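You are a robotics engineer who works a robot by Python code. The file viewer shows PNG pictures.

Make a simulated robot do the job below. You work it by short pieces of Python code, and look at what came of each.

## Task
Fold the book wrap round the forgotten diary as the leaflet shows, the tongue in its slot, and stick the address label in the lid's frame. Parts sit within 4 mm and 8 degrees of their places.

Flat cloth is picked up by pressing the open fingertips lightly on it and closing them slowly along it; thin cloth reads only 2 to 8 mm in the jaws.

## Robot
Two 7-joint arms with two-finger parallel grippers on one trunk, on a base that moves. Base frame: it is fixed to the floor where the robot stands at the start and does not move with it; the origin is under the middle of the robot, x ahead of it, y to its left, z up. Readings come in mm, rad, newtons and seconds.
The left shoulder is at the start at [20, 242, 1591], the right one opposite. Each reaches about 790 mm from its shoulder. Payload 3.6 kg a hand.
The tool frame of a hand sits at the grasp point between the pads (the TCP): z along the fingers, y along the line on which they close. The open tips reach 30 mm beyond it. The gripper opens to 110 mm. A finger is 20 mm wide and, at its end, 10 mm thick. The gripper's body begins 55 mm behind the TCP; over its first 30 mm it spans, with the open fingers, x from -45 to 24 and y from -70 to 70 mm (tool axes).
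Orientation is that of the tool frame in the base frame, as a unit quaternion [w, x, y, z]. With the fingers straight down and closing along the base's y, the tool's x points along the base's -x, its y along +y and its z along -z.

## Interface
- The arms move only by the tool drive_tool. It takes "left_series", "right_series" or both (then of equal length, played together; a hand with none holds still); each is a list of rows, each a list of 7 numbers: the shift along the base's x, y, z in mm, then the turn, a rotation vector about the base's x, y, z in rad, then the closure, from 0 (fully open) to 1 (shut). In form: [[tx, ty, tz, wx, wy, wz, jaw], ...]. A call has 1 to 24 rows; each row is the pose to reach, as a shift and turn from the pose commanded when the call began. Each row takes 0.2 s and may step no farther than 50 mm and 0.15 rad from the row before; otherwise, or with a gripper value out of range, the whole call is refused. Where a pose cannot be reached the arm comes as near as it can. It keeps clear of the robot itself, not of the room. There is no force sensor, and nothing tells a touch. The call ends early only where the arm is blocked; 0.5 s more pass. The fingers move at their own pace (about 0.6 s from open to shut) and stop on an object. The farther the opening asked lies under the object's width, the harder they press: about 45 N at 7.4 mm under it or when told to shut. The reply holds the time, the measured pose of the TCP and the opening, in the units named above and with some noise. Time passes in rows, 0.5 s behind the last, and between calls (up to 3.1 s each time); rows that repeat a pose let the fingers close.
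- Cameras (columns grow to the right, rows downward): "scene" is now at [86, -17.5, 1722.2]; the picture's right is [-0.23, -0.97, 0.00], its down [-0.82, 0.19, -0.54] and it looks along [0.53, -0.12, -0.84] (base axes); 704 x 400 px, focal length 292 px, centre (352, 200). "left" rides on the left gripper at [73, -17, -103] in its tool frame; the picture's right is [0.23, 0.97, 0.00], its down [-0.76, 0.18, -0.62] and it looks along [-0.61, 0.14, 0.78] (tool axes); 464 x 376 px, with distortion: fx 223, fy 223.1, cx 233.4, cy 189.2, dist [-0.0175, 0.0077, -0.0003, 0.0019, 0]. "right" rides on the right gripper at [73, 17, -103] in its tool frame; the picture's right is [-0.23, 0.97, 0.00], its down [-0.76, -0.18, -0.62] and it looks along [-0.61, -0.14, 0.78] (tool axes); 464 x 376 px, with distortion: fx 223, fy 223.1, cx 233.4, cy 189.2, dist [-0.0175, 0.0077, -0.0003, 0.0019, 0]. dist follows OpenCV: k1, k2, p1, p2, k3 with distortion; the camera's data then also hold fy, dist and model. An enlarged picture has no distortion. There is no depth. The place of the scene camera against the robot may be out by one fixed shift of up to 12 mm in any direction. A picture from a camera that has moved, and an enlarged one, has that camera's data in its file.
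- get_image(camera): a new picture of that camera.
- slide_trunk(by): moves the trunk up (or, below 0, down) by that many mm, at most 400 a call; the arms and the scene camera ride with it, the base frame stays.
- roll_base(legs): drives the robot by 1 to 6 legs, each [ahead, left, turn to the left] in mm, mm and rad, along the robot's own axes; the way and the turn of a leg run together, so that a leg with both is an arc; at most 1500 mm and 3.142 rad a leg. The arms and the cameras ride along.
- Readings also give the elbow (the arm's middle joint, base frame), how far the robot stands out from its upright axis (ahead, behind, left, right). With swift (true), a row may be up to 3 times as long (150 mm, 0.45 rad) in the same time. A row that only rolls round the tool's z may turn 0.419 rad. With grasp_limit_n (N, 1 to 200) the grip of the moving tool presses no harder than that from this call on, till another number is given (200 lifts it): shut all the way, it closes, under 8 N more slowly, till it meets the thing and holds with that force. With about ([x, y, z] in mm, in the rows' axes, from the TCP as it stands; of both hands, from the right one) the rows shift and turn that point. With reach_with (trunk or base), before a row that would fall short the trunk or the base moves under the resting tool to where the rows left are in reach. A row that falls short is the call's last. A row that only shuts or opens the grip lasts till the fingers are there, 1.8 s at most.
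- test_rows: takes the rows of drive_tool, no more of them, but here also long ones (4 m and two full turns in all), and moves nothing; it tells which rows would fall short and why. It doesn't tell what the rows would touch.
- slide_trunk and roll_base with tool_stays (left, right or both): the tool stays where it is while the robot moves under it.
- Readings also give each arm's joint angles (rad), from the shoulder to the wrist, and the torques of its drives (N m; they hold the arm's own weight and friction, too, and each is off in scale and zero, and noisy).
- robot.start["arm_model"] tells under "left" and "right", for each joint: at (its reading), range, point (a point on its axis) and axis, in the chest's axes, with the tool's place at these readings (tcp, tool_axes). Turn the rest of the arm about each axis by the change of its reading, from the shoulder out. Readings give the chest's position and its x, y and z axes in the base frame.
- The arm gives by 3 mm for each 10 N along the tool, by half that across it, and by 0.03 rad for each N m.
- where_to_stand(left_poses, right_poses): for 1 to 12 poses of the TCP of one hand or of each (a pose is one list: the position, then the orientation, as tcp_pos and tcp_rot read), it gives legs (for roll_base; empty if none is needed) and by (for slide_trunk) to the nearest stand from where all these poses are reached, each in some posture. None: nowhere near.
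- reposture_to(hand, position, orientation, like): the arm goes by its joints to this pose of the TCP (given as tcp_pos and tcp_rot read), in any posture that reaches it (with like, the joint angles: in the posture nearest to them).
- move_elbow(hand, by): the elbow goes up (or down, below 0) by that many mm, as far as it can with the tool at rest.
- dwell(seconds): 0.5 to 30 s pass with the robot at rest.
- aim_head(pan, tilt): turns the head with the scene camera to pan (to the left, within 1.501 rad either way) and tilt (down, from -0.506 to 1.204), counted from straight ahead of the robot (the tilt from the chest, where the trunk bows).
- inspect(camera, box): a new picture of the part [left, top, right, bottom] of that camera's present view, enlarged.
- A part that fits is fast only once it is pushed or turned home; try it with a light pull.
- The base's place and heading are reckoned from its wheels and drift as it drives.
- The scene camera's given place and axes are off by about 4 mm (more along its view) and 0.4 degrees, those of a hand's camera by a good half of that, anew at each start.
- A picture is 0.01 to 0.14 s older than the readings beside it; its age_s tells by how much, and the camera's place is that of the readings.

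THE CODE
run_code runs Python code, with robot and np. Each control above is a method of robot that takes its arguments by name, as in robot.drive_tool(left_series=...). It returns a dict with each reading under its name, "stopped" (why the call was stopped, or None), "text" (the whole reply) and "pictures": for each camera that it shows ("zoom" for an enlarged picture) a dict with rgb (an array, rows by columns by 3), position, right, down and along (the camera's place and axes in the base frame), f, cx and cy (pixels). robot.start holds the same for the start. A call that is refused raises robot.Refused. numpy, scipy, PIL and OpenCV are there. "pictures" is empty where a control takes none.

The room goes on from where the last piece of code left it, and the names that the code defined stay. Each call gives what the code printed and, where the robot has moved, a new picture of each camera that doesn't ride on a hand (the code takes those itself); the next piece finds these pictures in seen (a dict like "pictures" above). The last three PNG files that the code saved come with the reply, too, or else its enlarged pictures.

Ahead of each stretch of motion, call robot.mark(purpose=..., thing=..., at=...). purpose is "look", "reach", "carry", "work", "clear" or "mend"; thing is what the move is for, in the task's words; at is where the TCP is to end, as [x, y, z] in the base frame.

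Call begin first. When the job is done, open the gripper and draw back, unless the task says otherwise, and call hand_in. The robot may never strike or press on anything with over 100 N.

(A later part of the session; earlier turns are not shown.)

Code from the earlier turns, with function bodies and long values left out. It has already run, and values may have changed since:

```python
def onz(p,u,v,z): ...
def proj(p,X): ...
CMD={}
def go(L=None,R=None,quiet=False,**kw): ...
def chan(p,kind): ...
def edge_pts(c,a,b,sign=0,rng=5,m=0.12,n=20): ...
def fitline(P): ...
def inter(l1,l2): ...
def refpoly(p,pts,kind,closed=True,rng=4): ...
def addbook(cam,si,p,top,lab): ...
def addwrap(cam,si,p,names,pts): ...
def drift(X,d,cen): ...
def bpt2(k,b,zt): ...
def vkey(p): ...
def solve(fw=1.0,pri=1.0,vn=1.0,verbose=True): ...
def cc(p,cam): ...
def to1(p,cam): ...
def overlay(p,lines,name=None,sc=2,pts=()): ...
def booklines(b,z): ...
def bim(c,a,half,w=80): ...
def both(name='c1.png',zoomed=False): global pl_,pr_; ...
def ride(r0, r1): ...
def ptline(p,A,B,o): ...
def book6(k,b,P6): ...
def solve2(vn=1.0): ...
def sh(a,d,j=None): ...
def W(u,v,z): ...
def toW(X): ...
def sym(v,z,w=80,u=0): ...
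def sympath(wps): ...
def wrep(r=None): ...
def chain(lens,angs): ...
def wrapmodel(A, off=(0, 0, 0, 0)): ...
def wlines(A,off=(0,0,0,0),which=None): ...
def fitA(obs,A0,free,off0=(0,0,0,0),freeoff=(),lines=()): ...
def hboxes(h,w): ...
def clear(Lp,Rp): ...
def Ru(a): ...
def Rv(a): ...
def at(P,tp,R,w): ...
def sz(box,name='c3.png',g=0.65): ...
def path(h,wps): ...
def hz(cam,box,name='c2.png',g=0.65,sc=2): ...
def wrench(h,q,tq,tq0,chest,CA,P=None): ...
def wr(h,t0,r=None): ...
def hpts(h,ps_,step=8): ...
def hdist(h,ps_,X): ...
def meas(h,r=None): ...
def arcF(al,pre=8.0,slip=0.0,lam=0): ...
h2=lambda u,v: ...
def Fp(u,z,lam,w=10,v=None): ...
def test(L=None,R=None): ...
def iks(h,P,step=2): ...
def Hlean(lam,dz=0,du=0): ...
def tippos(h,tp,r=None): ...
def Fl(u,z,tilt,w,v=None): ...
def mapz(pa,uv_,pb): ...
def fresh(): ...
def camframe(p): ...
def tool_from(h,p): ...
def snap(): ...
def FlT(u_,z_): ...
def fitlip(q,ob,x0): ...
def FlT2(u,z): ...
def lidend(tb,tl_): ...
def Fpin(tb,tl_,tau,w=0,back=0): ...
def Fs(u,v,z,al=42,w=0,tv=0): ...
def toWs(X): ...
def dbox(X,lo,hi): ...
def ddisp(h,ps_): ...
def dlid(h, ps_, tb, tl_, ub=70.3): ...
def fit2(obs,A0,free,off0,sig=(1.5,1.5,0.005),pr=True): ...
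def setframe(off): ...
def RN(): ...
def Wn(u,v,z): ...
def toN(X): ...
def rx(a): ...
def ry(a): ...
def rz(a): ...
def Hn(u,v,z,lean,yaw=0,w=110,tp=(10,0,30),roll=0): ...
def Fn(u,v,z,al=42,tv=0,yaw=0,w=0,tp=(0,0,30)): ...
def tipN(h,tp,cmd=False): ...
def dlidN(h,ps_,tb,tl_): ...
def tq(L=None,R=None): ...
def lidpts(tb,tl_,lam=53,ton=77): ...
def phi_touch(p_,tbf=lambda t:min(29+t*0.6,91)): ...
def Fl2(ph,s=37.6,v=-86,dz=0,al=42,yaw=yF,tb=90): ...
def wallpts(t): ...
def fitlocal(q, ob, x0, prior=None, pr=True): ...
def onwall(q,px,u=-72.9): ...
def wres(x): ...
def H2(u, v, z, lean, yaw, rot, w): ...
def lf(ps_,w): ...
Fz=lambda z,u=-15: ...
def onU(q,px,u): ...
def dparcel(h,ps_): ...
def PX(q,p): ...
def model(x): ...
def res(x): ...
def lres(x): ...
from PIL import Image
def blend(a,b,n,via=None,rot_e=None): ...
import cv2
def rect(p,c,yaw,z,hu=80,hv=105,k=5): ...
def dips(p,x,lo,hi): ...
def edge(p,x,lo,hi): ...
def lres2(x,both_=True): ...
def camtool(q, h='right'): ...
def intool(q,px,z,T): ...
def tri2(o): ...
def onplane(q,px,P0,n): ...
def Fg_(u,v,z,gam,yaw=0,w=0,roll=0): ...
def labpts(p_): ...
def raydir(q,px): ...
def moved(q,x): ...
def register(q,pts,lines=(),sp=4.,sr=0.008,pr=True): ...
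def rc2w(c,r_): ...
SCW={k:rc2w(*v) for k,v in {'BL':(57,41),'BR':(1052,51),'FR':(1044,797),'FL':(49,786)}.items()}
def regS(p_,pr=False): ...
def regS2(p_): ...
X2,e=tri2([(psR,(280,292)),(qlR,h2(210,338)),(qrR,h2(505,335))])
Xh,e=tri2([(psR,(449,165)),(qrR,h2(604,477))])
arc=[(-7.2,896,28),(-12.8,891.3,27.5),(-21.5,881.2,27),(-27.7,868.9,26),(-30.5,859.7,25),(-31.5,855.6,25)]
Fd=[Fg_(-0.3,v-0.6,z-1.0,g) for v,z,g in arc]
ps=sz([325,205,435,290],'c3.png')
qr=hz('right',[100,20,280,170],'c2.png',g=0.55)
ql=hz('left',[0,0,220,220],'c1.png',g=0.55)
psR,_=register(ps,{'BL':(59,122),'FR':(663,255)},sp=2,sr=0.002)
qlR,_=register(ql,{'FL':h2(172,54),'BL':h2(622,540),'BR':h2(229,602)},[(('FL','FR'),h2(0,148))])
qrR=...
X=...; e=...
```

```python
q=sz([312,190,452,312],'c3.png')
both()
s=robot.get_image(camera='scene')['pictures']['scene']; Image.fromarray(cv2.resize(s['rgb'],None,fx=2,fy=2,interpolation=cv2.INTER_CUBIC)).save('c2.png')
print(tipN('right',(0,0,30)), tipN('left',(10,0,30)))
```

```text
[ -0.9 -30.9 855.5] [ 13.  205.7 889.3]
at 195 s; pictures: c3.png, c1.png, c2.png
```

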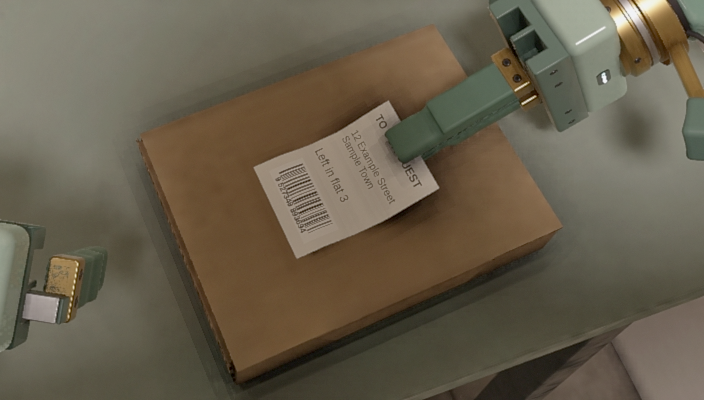

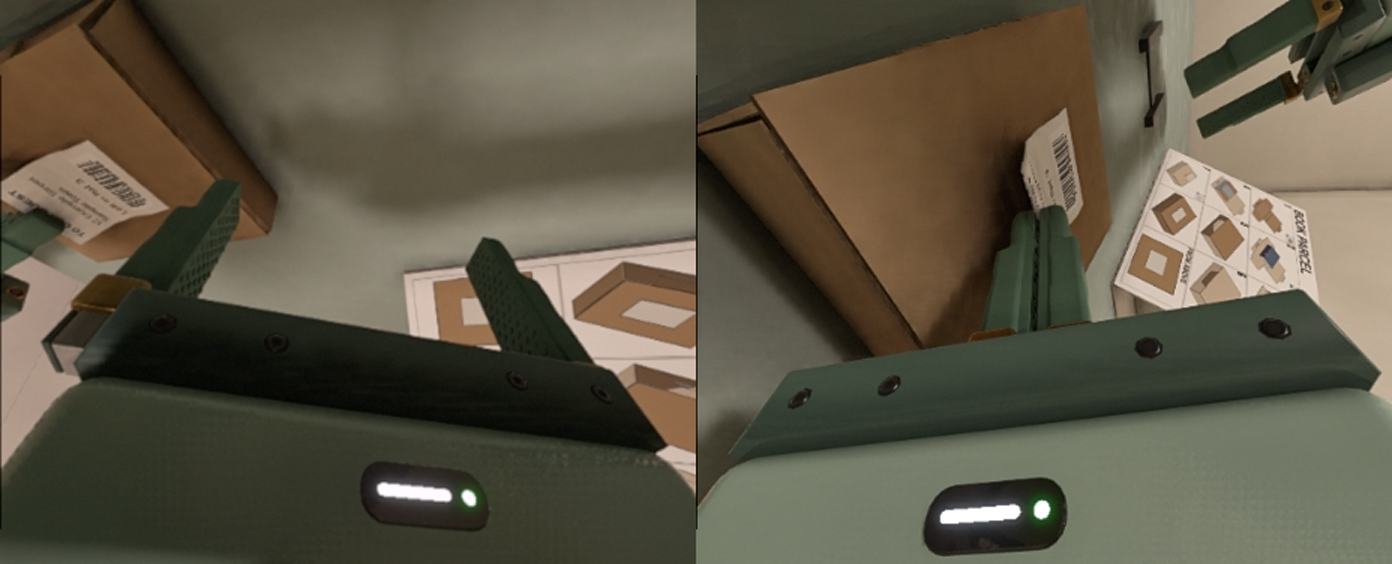

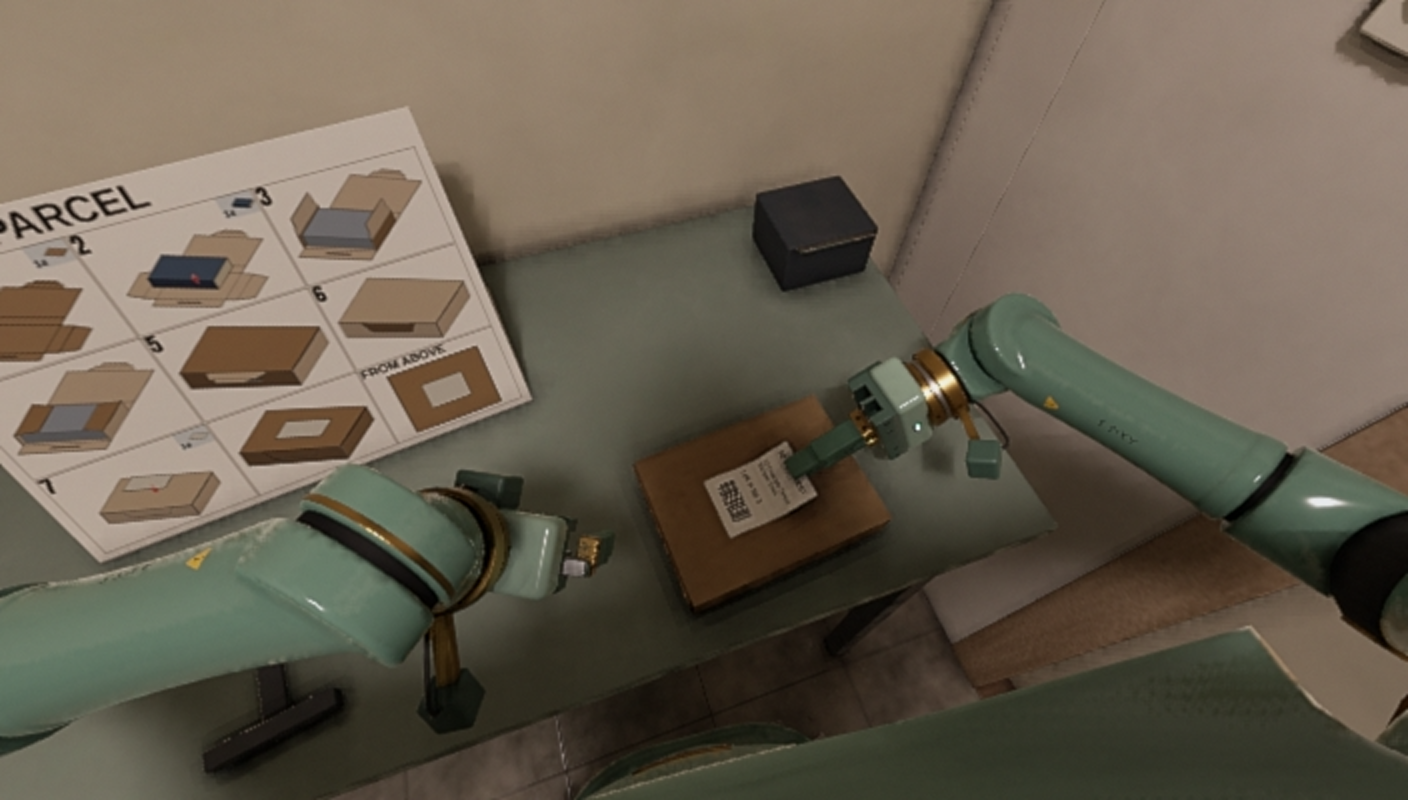

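```python
for lean,yaw in [(0,0),(0,-25),(8,-25),(15,-25),(15,0),(0,-45)]:
    a=tuple(CMD['left'])
    b=Hn(-1.5,29,862,lean,yaw,0,tp=(0,0,30))
    c=Hn(-1.5,29,838,lean,yaw,0,tp=(0,0,30))
    L=blend(a,b,7,via=(a[0]+b[0])/2+np.array([0,0,15]))+blend(b,c,3)
    print(lean,yaw,tq(L=L)); clear(L,None); print([dparcel('left',x) for x in L])
    print([tq(L=blend(a,Hn(uu,vv,838,lean,yaw,0,tp=(0,0,30)),10))[:60] for uu,vv in [(-20,-35),(20,-35)]])
```

```text
0 0 every row is in reach
hand-hand [158, 139, 118, 96, 75, 56, 39, 39, 39, 39]
[np.float64(57.5), np.float64(47.8), np.float64(42.5), np.float64(37.6), np.float64(30.4), np.float64(24.5), np.float64(19.6), np.float64(12.5), np.float64(2.7), np.float64(0.0)]
['every row is in reach', 'every row is in reach']
0 -25 every row is in reach
hand-hand [158, 140, 118, 96, 74, 54, 35, 35, 35, 35]
[np.float64(58.0), np.float64(47.9), np.float64(41.8), np.float64(37.0), np.float64(30.8), np.float64(24.6), np.float64(19.6), np.float64(12.5), np.float64(2.7), np.float64(0.0)]
['every row is in reach', 'every row is in reach']
8 -25 every row is in reach
hand-hand [158, 140, 119, 96, 74, 56, 40, 41, 41, 40]
[np.float64(57.9), np.float64(47.8), np.float64(41.5), np.float64(36.5), np.float64(30.0), np.float64(23.5), np.float64(18.2), np.float64(11.1), np.float64(1.3), np.float64(0.0)]
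['every row is in reach', 'every row is in reach']
15 -25 every row is in reach
hand-hand [158, 140, 119, 96, 74, 56, 44, 44, 43, 42]
[np.float64(57.8), np.float64(47.6), np.float64(41.1), np.float64(36.0), np.float64(29.3), np.float64(22.5), np.float64(17.0), np.float64(9.9), np.float64(0.1), np.float64(0.0)]
['every row is in reach', 'every row is in reach']
15 0 every row is in reach
hand-hand [157, 139, 117, 96, 75, 56, 39, 39, 39, 39]
[np.float64(57.0), np.float64(46.7), np.float64(41.4), np.float64(36.2), np.float64(29.2), np.float64(22.4), np.float64(17.0), np.float64(9.9), np.float64(0.1), np.float64(0.0)]
['every row is in reach', 'every row is in reach']
0 -45 every row is in reach
hand-hand [159, 141, 120, 97, 75, 56, 43, 43, 39, 38]
[np.float64(58.4), np.float64(48.4), np.float64(41.1), np.float64(36.5), np.float64(30.7), np.float64(24.6), np.float64(19.6), np.float64(12.5), np.float64(2.7), np.float64(0.0)]
['every row is in reach', 'every row is in reach']
at 195 s; pictures: scene
```

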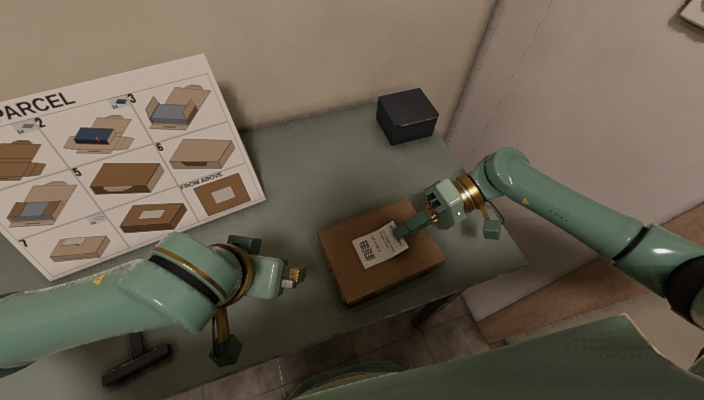

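```python
a=tuple(CMD['left'])
HP=lambda u,v,z,yaw=-15,w=0: Hn(u,v,z,0,yaw,w,tp=(0,0,30))
b=HP(-1.5,30,860); 
L=blend(a,b,7,via=(a[0]+b[0])/2+np.array([0,0,15]))+[HP(-1.5,30,z) for z in (850,844,841,838.5)]
robot.mark(purpose='work',thing='address label',at=[float(x) for x in L[-1][0]])
r=go(L=L)
print(tipN('left',(0,0,30)),tipN('left',(0,0,30),True), tipN('right',(0,0,30)))
q=sz([312,190,452,312],'c3.png'); both()
```

```text
t 197.1 stopped None base [269.6, -216.8, 0.003] chest [312.2, -220.3, 1223.9] out [450.0, 306.0, 302.0, 534.0]
  left [ 613.1 -305.8  870.6] dev [-1.6 -0.1  2.1] rot dev [0.    0.    0.001] w 0.2 elb [568.2, -27.5, 1023.8] 
      q [0.963, -0.051, -1.361, 1.595, 1.627, -2.224, 2.199] tq [10.24, -4.25, 3.42, 2.26, -0.12, 0.0, -0.02]
[ -3.1  30.2 840.6] [ -1.5  30.  838.5] [  0.2 -30.2 855.6]
at 197 s; pictures: scene, c3.png, c1.png
```

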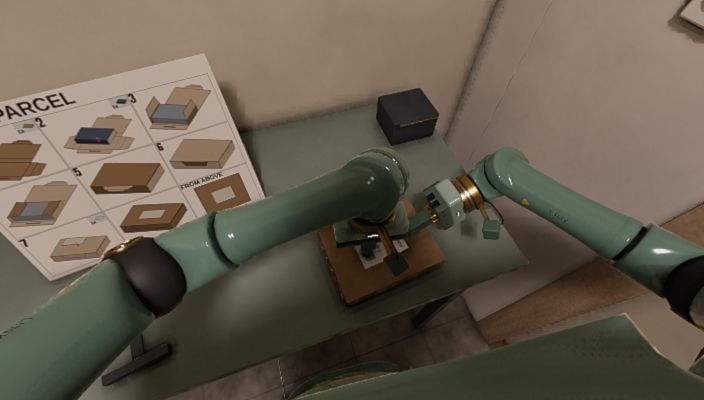

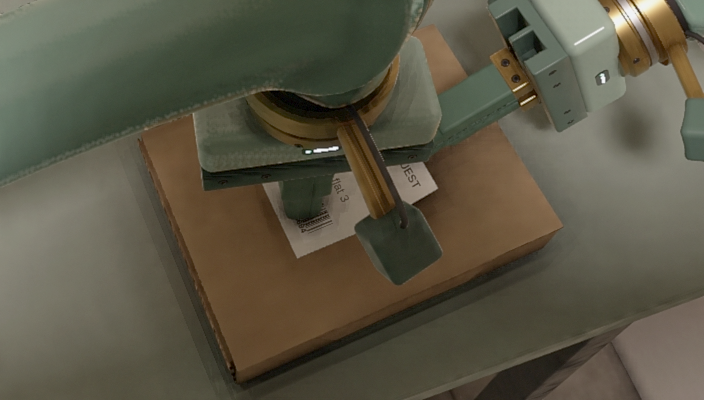

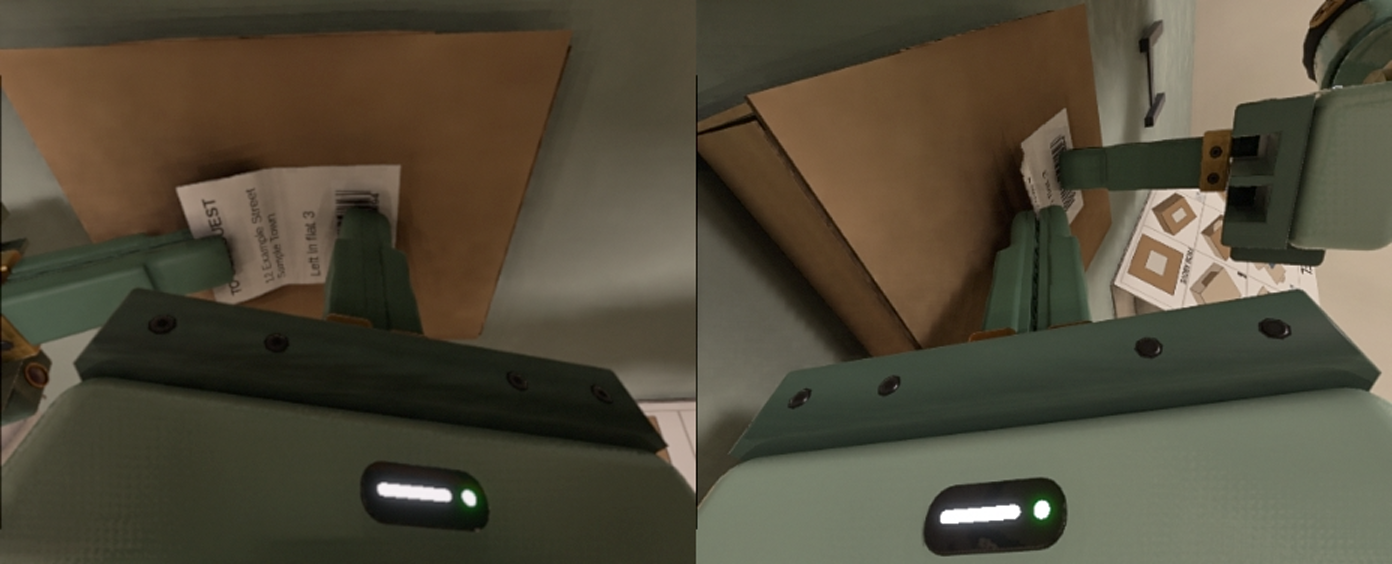

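```python
p=hz('left',[40,0,400,240],'c2.png')
im=p['rgb'].astype(np.float32)
g=im.mean(2); bg=cv2.GaussianBlur(g,(0,0),14); d=cv2.GaussianBlur(g,(0,0),1.2)/bg
o=np.clip((d-1)*1800+128,0,255).astype(np.uint8)
Image.fromarray(cv2.resize(o,None,fx=2,fy=2,interpolation=cv2.INTER_CUBIC)).save('c1.png')
print(im.shape)
```

```text
(380, 464, 3)
at 197 s; pictures: c2.png, c1.png
```

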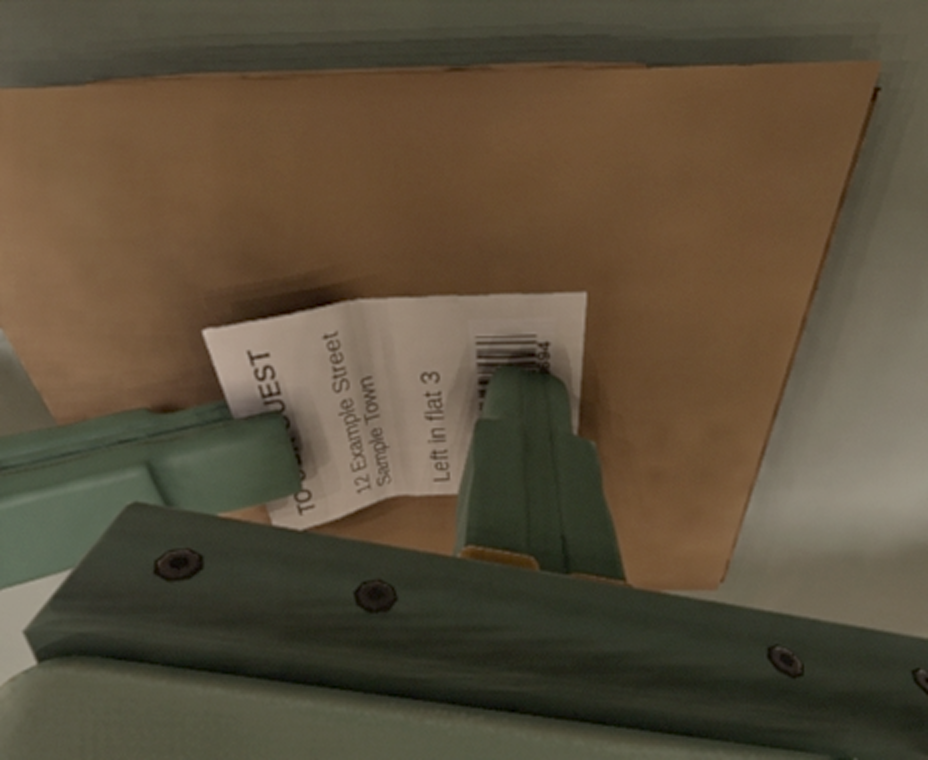

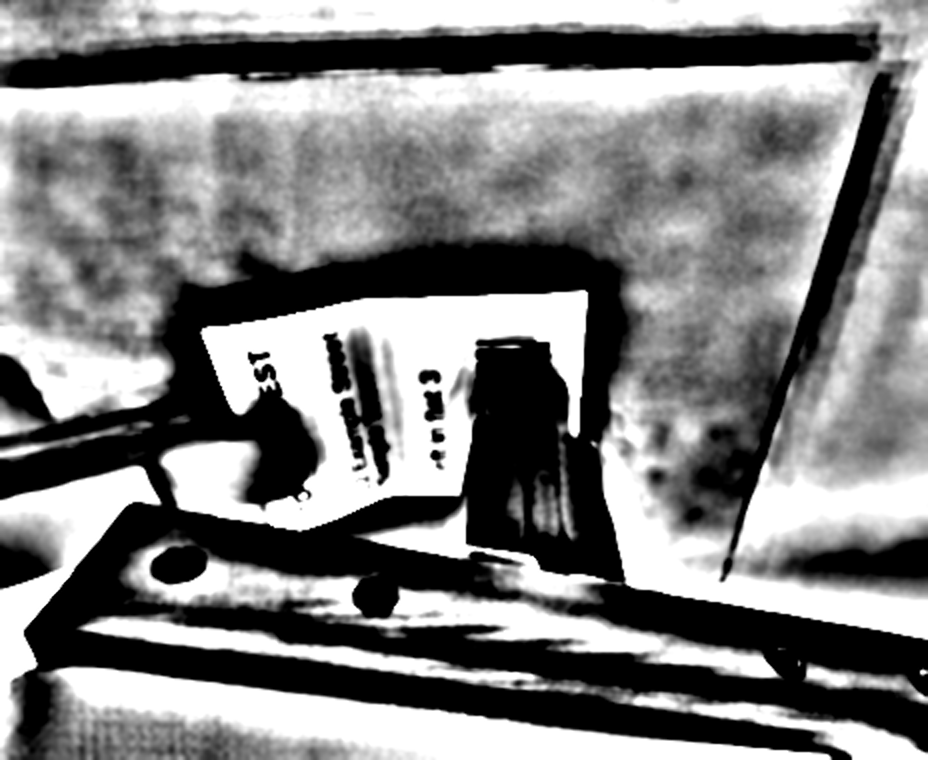

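```python
ims=[robot.inspect(camera='left',box=[40,0,400,240])['pictures']['zoom']['rgb'].astype(np.float32) for _ in range(6)]
im=np.mean(ims,0)
m=((im[...,0]-im[...,2])/(im.sum(2)+1)>0.17).astype(np.uint8); m=cv2.erode(m,np.ones((3,3),np.uint8)).astype(np.float32)
g=im.mean(2)
def nb(x,s): return cv2.GaussianBlur(x*m,(0,0),s)/(cv2.GaussianBlur(m,(0,0),s)+1e-6)
d=nb(g,0.8)/(nb(g,7)+1e-6)
o=np.clip((d-1)*3500+128,0,255)*m
Image.fromarray(cv2.resize(o.astype(np.uint8),None,fx=2,fy=2,interpolation=cv2.INTER_CUBIC)).save('c1.png')
for nm,px in dict(lidBL=(879,62),lidFL=(720,588),back1=(10,88),back2=(780,62),footB=(586,293),midB=(370,299),midF=(400,495),midF2=(455,495)).items():
    print(nm,toN(onz(p,*(np.array(px)/2-0.25),842)).round(1) if True else '')
lf=sz([150,150,290,240],'c3.png')
```

```text
lidBL [-72.5  97.  842. ]
lidFL [ 74.7  97.9 842. ]
back1 [-73.1 -71.2 842. ]
back2 [-73.   78.1 842. ]
footB [-30.1  44.1 842. ]
midB [-30.   -7.8 842. ]
midF [ 30.3  -8.9 842. ]
midF2 [ 30.7   8.  842. ]
at 197 s; pictures: c1.png, c3.png
```

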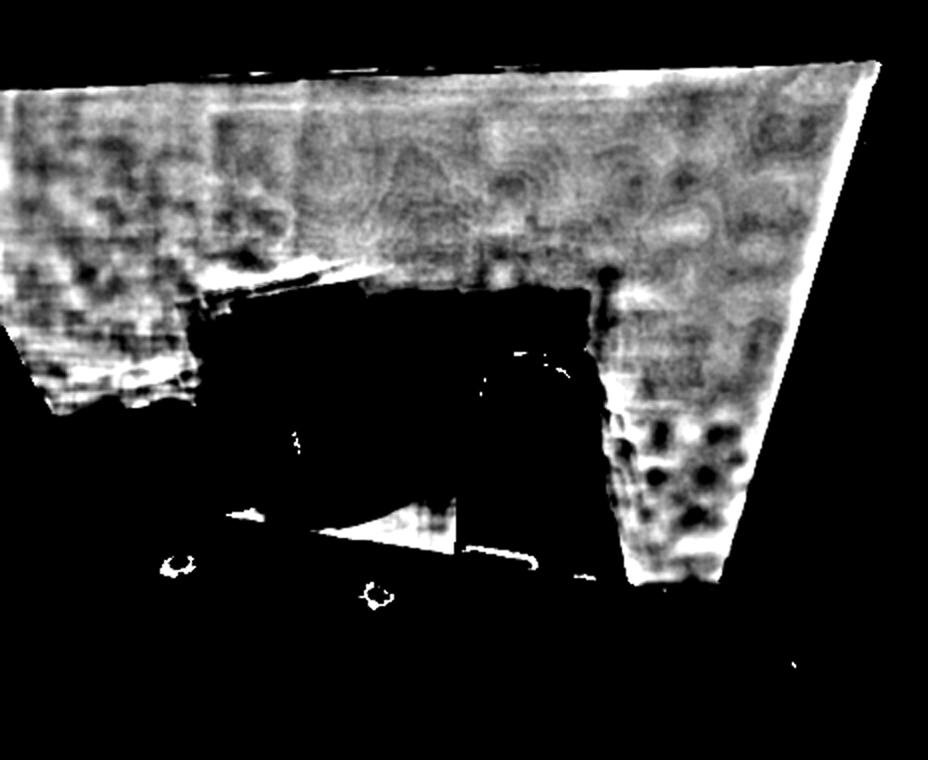

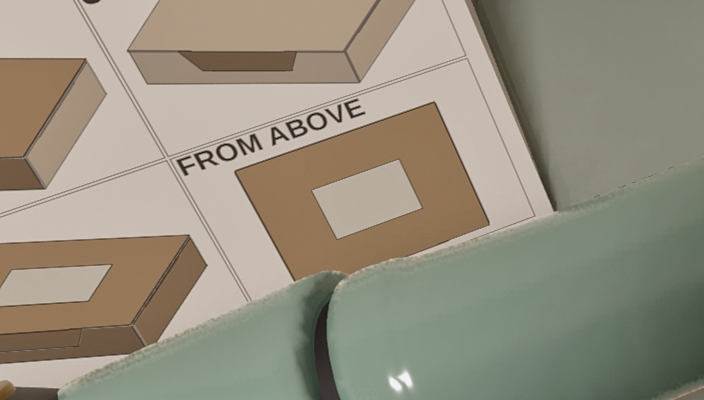

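```python
w=10
R1=[Fg_(-0.3,-32.1,856.5,25,w=4),Fg_(-0.3,-33,859,25,w=w),Fg_(-0.3,-33,859,25,w=w),Fg_(-0.3,-42,860,25,w=w),Fg_(-0.3,-55,863,25,w=w),Fg_(-0.3,-72,872,26,w=w)]
end=Fg_(-10,-140,925,50,w=40)
R2=blend(R1[-1],end,5)
print(tq(R=R1+R2))
L=[HP(-1.5,30,836.5)]
clear(L,R1+R2)
print([dparcel('right',x) for x in R1+R2])
clear([HP(-1.5,-35,838)],[end])
```

```text
every row is in reach
hand-hand [36, 32, 32, 35, 40, 42, 40, 43, 54, 66, 73]
[np.float64(3.2), np.float64(3.0), np.float64(3.0), np.float64(4.0), np.float64(7.0), np.float64(16.1), np.float64(22.4), np.float64(33.5), np.float64(53.1), np.float64(74.1), np.float64(89.0)]
hand-hand [9]
at 197 s; pictures: scene
```

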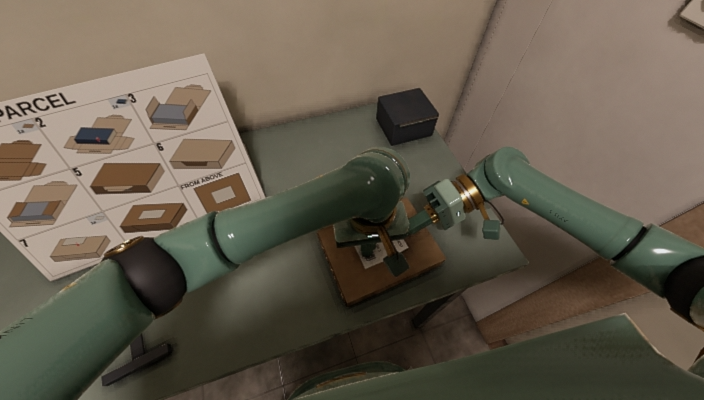

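```python
for e in [(-10,-165,895,55),(-10,-170,900,65),(0,-175,900,75)]:
    end=Fg_(*e,w=40)
    R2=blend(R1[-1],end,6)
    print(e,tq(R=R1+R2)); iks('right',R1+R2,3)
    print([float(dparcel('right',x)) for x in R2])
    clear([HP(-1.5,-35,838)],[end])
```

```text
(-10, -165, 895, 55) every row is in reach
0 [ 0.33  0.81 -0.58  1.7   2.37 -1.47  0.44] 0.0 elb [ 404. -677. 1006.] wr [ 664. -563.  949.]
3 [ 0.33  0.83 -0.57  1.69  2.4  -1.49  0.43] 0.0 elb [ 403. -682. 1010.] wr [ 665. -572.  953.]
6 [ 0.35  0.93 -0.55  1.71  2.44 -1.54  0.47] 0.0 elb [ 403. -703. 1035.] wr [ 670. -605.  983.]
9 [ 0.42  1.1  -0.56  1.84  2.29 -1.56  0.64] 0.0 elb [ 403. -733. 1081.] wr [ 667. -620. 1047.]
11 [ 0.47  1.17 -0.58  1.9   2.22 -1.59  0.72] 0.0 elb [ 403. -743. 1102.] wr [ 665. -623. 1075.]
[17.5, 22.3, 39.9, 59.2, 72.4, 80.4]
hand-hand [34]
(-10, -170, 900, 65) every row is in reach
0 [ 0.33  0.81 -0.58  1.7   2.37 -1.47  0.44] 0.0 elb [ 404. -677. 1006.] wr [ 664. -563.  949.]
3 [ 0.33  0.83 -0.57  1.69  2.4  -1.49  0.43] 0.0 elb [ 403. -682. 1010.] wr [ 665. -572.  953.]
6 [ 0.36  0.94 -0.55  1.72  2.42 -1.53  0.48] 0.0 elb [ 404. -705. 1037.] wr [ 670. -603.  987.]
9 [ 0.48  1.12 -0.6   1.92  2.18 -1.57  0.76] 0.0 elb [ 408. -736. 1090.] wr [ 664. -603. 1067.]
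11 [ 0.56  1.18 -0.64  2.    2.08 -1.66  0.91] 0.0 elb [ 411. -744. 1111.] wr [ 660. -595. 1099.]
[18.0, 24.5, 44.2, 63.7, 75.4, 82.3]
hand-hand [36]
(0, -175, 900, 75) every row is in reach
0 [ 0.33  0.81 -0.58  1.7   2.37 -1.47  0.44] 0.0 elb [ 404. -677. 1006.] wr [ 664. -563.  949.]
3 [ 0.33  0.83 -0.57  1.69  2.4  -1.49  0.43] 0.0 elb [ 403. -682. 1010.] wr [ 665. -572.  953.]
6 [ 0.37  0.94 -0.56  1.73  2.4  -1.53  0.5 ] 0.0 elb [ 405. -705. 1039.] wr [ 671. -601.  991.]
9 [ 0.57  1.11 -0.67  1.96  2.08 -1.62  0.89] 0.0 elb [ 420. -733. 1092.] wr [ 667. -582. 1081.]
11 [ 0.69  1.13 -0.75  2.04  1.97 -1.8   1.11] 0.0 elb [ 432. -736. 1108.] wr [ 664. -563. 1112.]
[17.9, 25.4, 46.0, 62.6, 72.7, 79.9]
hand-hand [27]
at 197 s; pictures: scene
```

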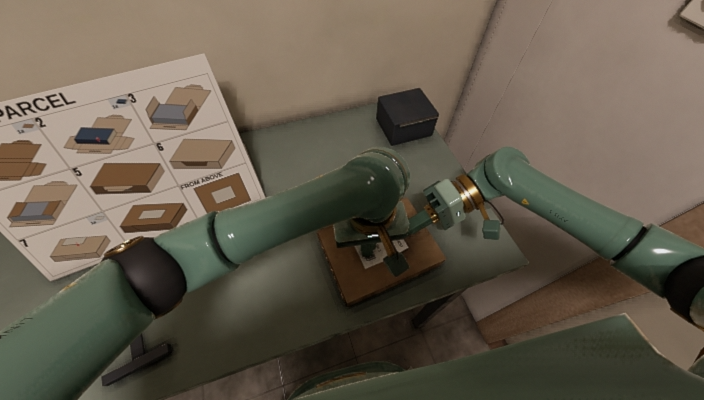

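```python
s=cc(robot.get_image(camera='scene')['pictures']['scene'],'scene')
for px in [(482,322),(560,278),(690,208)]: print(onz(s,*px,0).round())
for e in [(0,-100,870,27),(15,-105,872,27),(25,-105,872,30)]:
    end=Fg_(*e,w=24)
    R1=[Fg_(-0.3,-32.1,856.5,25,w=4),Fg_(-0.3,-33,859,25,w=w),Fg_(-0.3,-33,859,25,w=w),Fg_(-0.3,-42,860,25,w=w),Fg_(-0.3,-55,862,25,w=w)]
    R2=blend(R1[-1],end,3)
    print(e,tq(R=R1+R2)); iks('right',R1+R2,7)
    print([float(dparcel('right',x)) for x in R2])
    clear([HP(-1.5,-35,838),HP(18,-35,838),HP(-20,-35,838)],[end])
```

```text
[ 516. -843.    0.]
[  613. -1293.     0.]
[  797. -2221.     0.]
(0, -100, 870, 27) every row is in reach
0 [ 0.33  0.81 -0.58  1.7   2.37 -1.47  0.44] 0.0 elb [ 404. -677. 1006.] wr [ 664. -563.  949.]
7 [ 0.36  0.93 -0.53  1.62  2.53 -1.6   0.41] 0.0 elb [ 404. -702. 1034.] wr [ 676. -626.  970.]
[6.6, 7.4, 12.8]
hand-hand [17, 18, 17]
(15, -105, 872, 27) every row is in reach
0 [ 0.33  0.81 -0.58  1.7   2.37 -1.47  0.44] 0.0 elb [ 404. -677. 1006.] wr [ 664. -563.  949.]
7 [ 0.42  0.9  -0.55  1.56  2.54 -1.65  0.42] 0.0 elb [ 417. -697. 1033.] wr [ 691. -628.  972.]
[7.2, 8.8, 18.0]
hand-hand [17, 17, 25]
(25, -105, 872, 30) every row is in reach
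0 [ 0.33  0.81 -0.58  1.7   2.37 -1.47  0.44] 0.0 elb [ 404. -677. 1006.] wr [ 664. -563.  949.]
7 [ 0.46  0.89 -0.57  1.56  2.49 -1.64  0.47] 0.0 elb [ 425. -695. 1034.] wr [ 700. -621.  982.]
[7.3, 9.1, 19.2]
hand-hand [18, 15, 32]
at 197 s; pictures: scene
```

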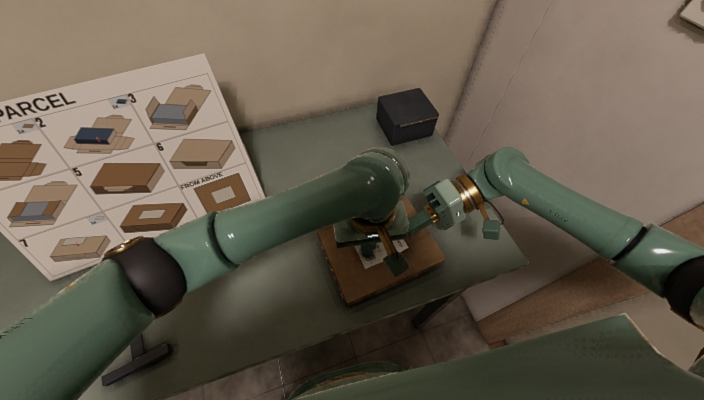

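```python
end=Fg_(15,-128,876,27,w=24)
R2=blend(R1[-1],end,4)
print(tq(R=R1+R2)); iks('right',R1+R2,8); clear([HP(-1.5,-35,838),HP(18,-35,838),HP(-20,-35,838)],[end])
robot.mark(purpose='clear',thing='address label',at=[float(x) for x in end[0]])
Rr=[tuple(CMD['right'])]+R1+R2
r=go(L=[HP(-1.5,30,836.5)],R=Rr)
print(tipN('left',(0,0,30)), tipN('right',(0,0,30)))
q=sz([312,190,452,312],'c3.png'); both()
```

```text
every row is in reach
0 [ 0.33  0.81 -0.58  1.7   2.37 -1.47  0.44] 0.0 elb [ 404. -677. 1006.] wr [ 664. -563.  949.]
8 [ 0.43  0.93 -0.55  1.51  2.6  -1.71  0.41] 0.0 elb [ 418. -702. 1040.] wr [ 695. -651.  976.]
hand-hand [29, 29, 35]
t 200.3 stopped None base [269.6, -216.8, 0.003] chest [311.3, -221.8, 1224.3] out [481.0, 306.0, 302.0, 556.0]
  left [ 613.  -306.1  870.4] dev [-1.7 -0.4  3.9] rot dev [ 0.002 -0.002  0.001] w 0.2 elb [568.2, -27.5, 1023.8] 
      q [0.963, -0.052, -1.363, 1.593, 1.625, -2.224, 2.199] tq [8.6, -3.77, 3.28, 1.82, -0.12, 0.33, -0.06]
  right [ 662.9 -485.5  891.4] dev [-1.7 -1.1  1.8] rot dev [ 0.001 -0.001 -0.005] w 23.8 elb [415.2, -703.0, 1041.5] 
      q [0.429, 0.93, -0.55, 1.513, 2.601, -1.691, 0.403] tq [9.27, 8.94, 6.12, 3.18, 0.78, 0.29, 0.07]
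[ -3.2  30.  840.4] [  13.3 -128.8  877.8]
at 200 s; pictures: scene, c3.png, c1.png
```

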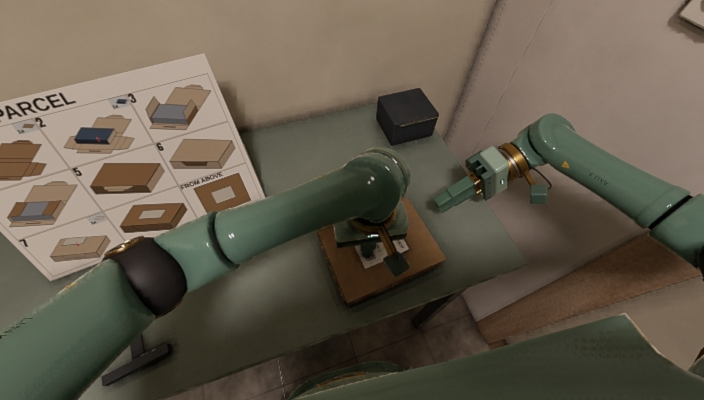

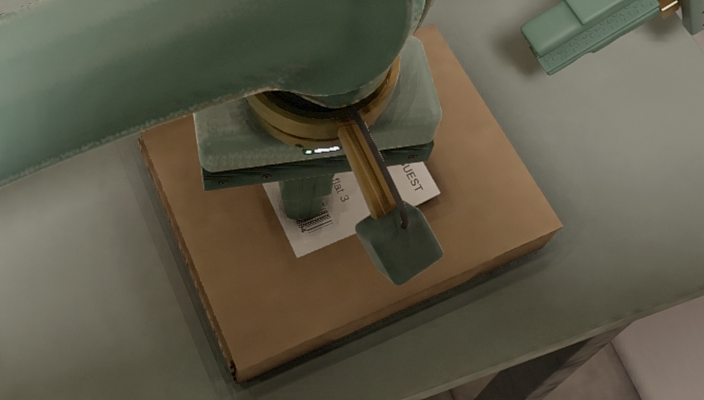

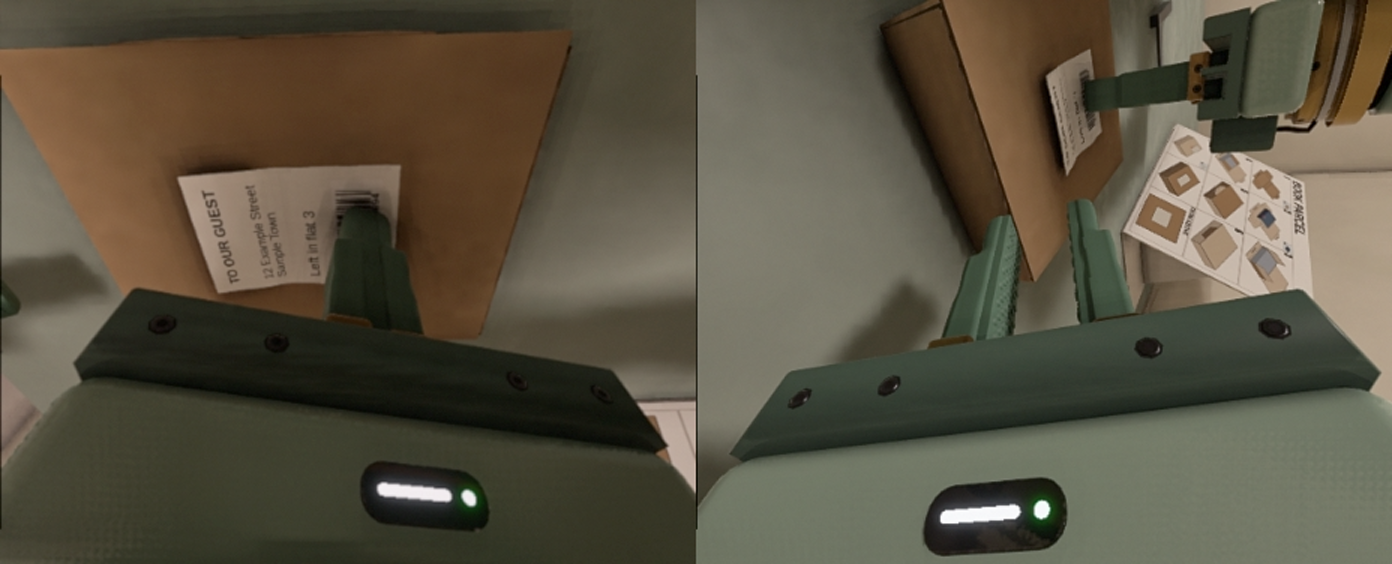

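```python
L=[HP(-0.5,30,843),HP(0,16,849),HP(0,2,846),HP(0,1,840),HP(0,1,836.5),HP(0,1,836.5),HP(0,1,836.5),
   HP(0,1,844),HP(0,-12,855),HP(0,-29,854),HP(0,-30,846),HP(0,-30,840),HP(0,-30,836.5),HP(0,-30,836.5),HP(0,-30,836.5)]
print(tq(L=L)); clear(L,None)
robot.mark(purpose='work',thing='address label',at=[float(x) for x in L[-1][0]])
r=go(L=L)
print(tipN('left',(0,0,30)))
q=sz([312,190,452,312],'c3.png'); both()
```

```text
every row is in reach
hand-hand [81, 71, 58, 54, 52, 52, 52, 56, 55, 46, 38, 33, 30, 30, 30]
t 203.4 stopped None base [269.6, -216.8, 0.003] chest [311.4, -221.6, 1224.0] out [481.0, 306.0, 307.0, 556.0]
  left [ 624.8 -364.9  871.3] dev [-2.3 -0.4  4.8] rot dev [ 0.002 -0.004  0.001] w 0.2 elb [561.2, -85.2, 1035.0] 
      q [0.979, -0.253, -1.34, 1.312, 1.534, -2.15, 2.082] tq [7.69, -5.43, 2.24, 1.31, 0.45, 0.58, -0.1]
[ -2.2 -30.  841.3]
at 203 s; pictures: scene, c3.png, c1.png
```

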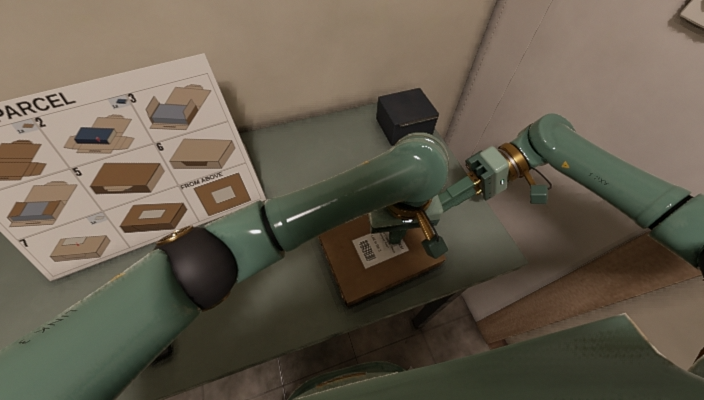

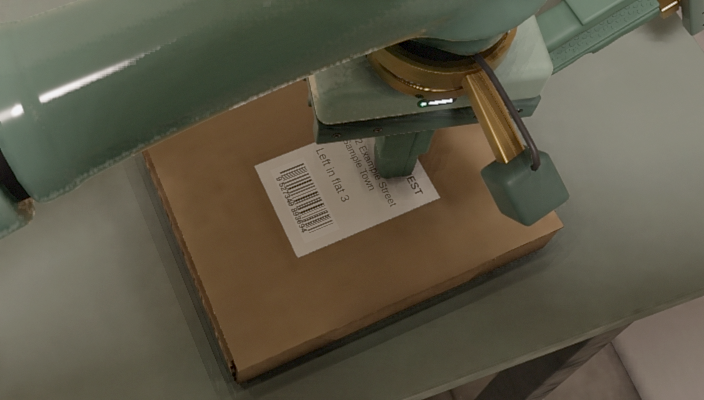

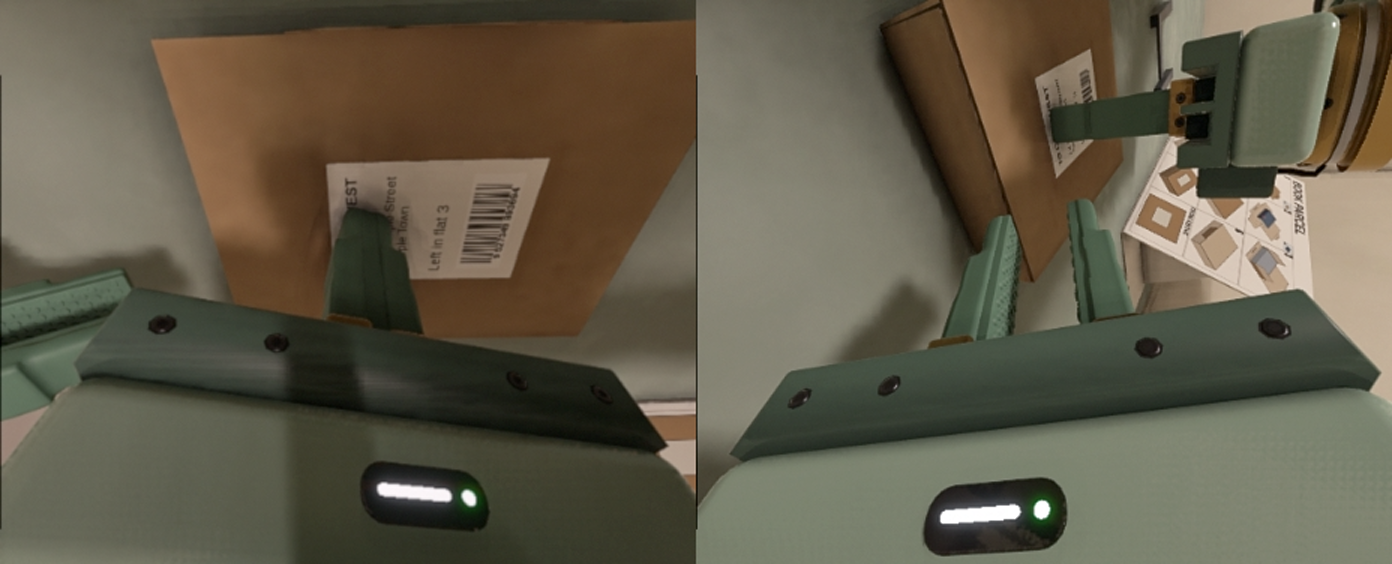

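```python
L=[HP(0,-30,845),HP(10,-33,853),HP(18,-34,854)]
robot.mark(purpose='work',thing='address label',at=[float(x) for x in L[-1][0]])
r=go(L=L)
pr=hz('right',[190,10,310,135],'c2.png')
pl=hz('left',[170,60,400,230],'c1.png')
q=sz([325,205,435,290],'c3.png')
```

```text
t 204.4 stopped None base [269.6, -216.9, 0.003] chest [312.5, -220.4, 1224.0] out [481.0, 306.0, 307.0, 557.0]
  left [ 644.4 -366.4  885.6] dev [-1.1 -1.3  1.6] rot dev [0.    0.    0.001] w 0.2 elb [565.6, -86.9, 1047.3] 
      q [1.026, -0.271, -1.304, 1.257, 1.569, -2.161, 2.046] tq [12.14, -6.74, 4.91, 3.82, -0.01, 0.04, -0.04]
at 204 s; pictures: scene, c2.png, c1.png, c3.png
```

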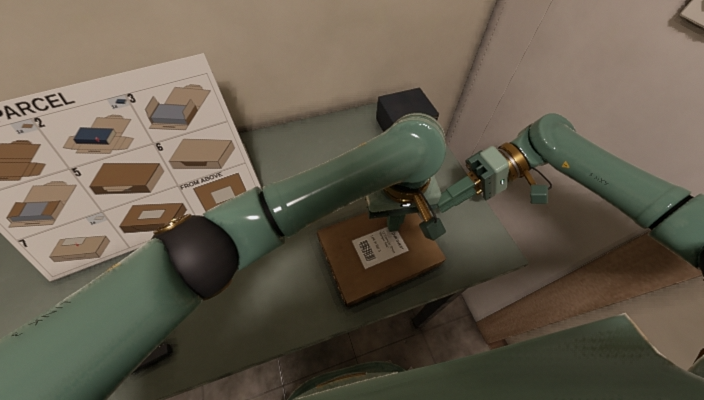

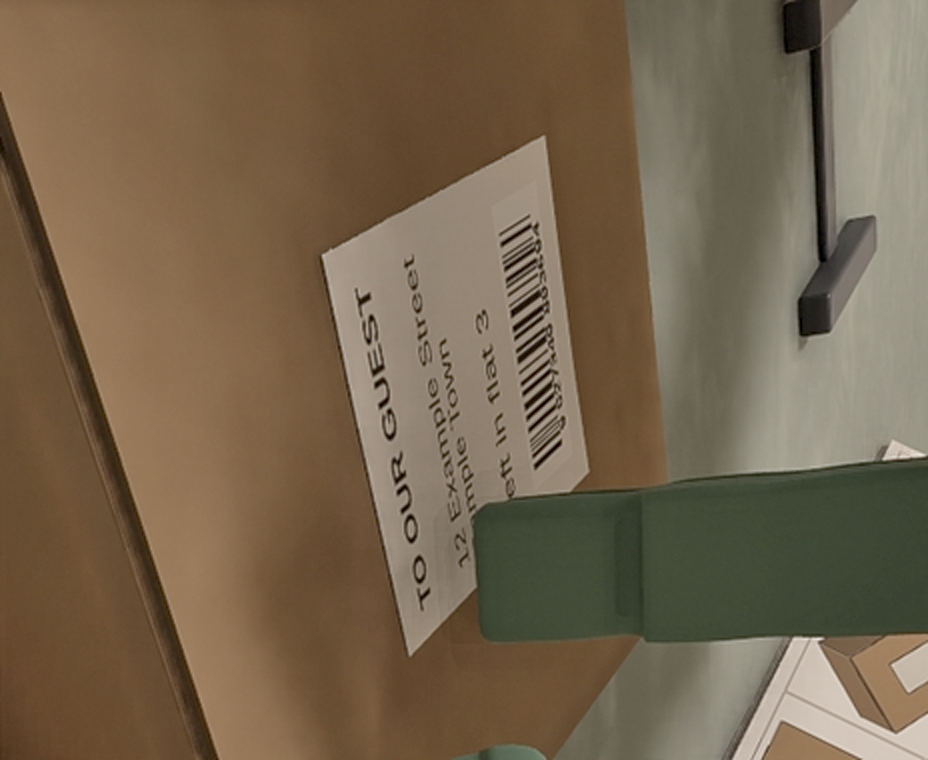

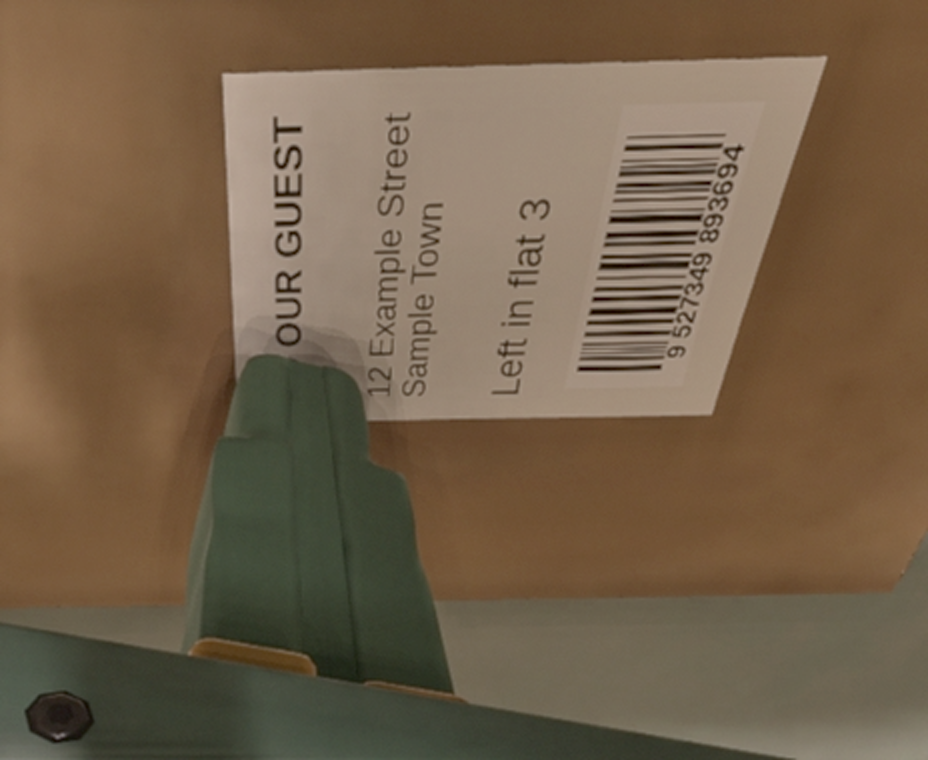

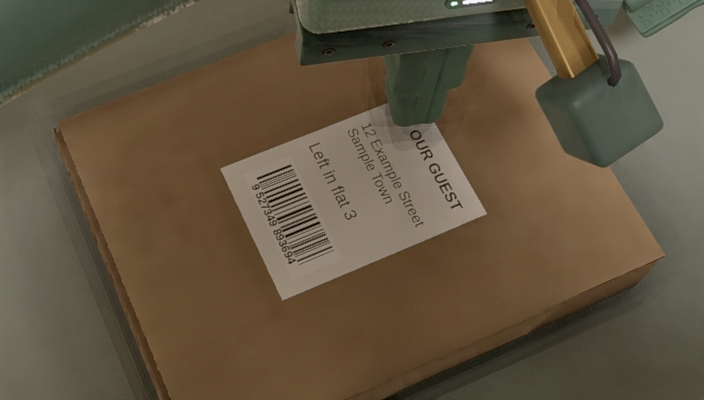

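```python
def press(u,w_,z0=835.5): return [HP(u,0,846,0,w_),HP(u,0,840,0,w_),HP(u,0,z0,0,w_),HP(u,0,z0,0,w_),HP(u,0,z0,0,w_),HP(u,0,843,0,w_)]
L=[HP(18,-22,853,-10,25),HP(18,-8,851,-4,50),HP(18,0,849,0,60)]+press(18,60)+[HP(10,0,849,0,38),HP(1,0,849,0,26)]+press(0,26)+[HP(-9,0,849,0,48),HP(-17,0,849,0,60)]+press(-18,60)+[HP(-20,0,852,0,85),HP(-22,0,854,0,110)]
print(len(L),tq(L=L[:24])); clear(L,None)
robot.mark(purpose='work',thing='address label',at=[float(x) for x in L[-3][0]])
r=go(L=L[:17],quiet=True); r=go(L=L[17:])
pr=hz('right',[190,10,310,135],'c2.png')
both()
q=sz([312,190,452,312],'c3.png')
```

```text
27 every row is in reach
hand-hand [48, 56, 61, 60, 56, 54, 54, 54, 58, 61, 61, 60, 56, 54, 54, 54, 58, 61, 61, 60, 56, 54, 54, 54, 58, 62, 51]
t 210.8 stopped None base [269.6, -216.9, 0.003] chest [311.9, -221.2, 1224.0] out [481.0, 306.0, 303.0, 557.0]
  left [ 598.7 -340.2  885.3] dev [-1.3 -1.2  1.3] rot dev [ 0.004 -0.002  0.001] w 109.7 elb [567.9, -55.3, 1028.3] 
      q [0.981, -0.157, -1.372, 1.541, 1.662, -2.269, 2.538] tq [10.57, -6.35, 4.82, 3.16, 0.0, 0.08, -0.11]
at 211 s; pictures: scene, c2.png, c1.png, c3.png
```

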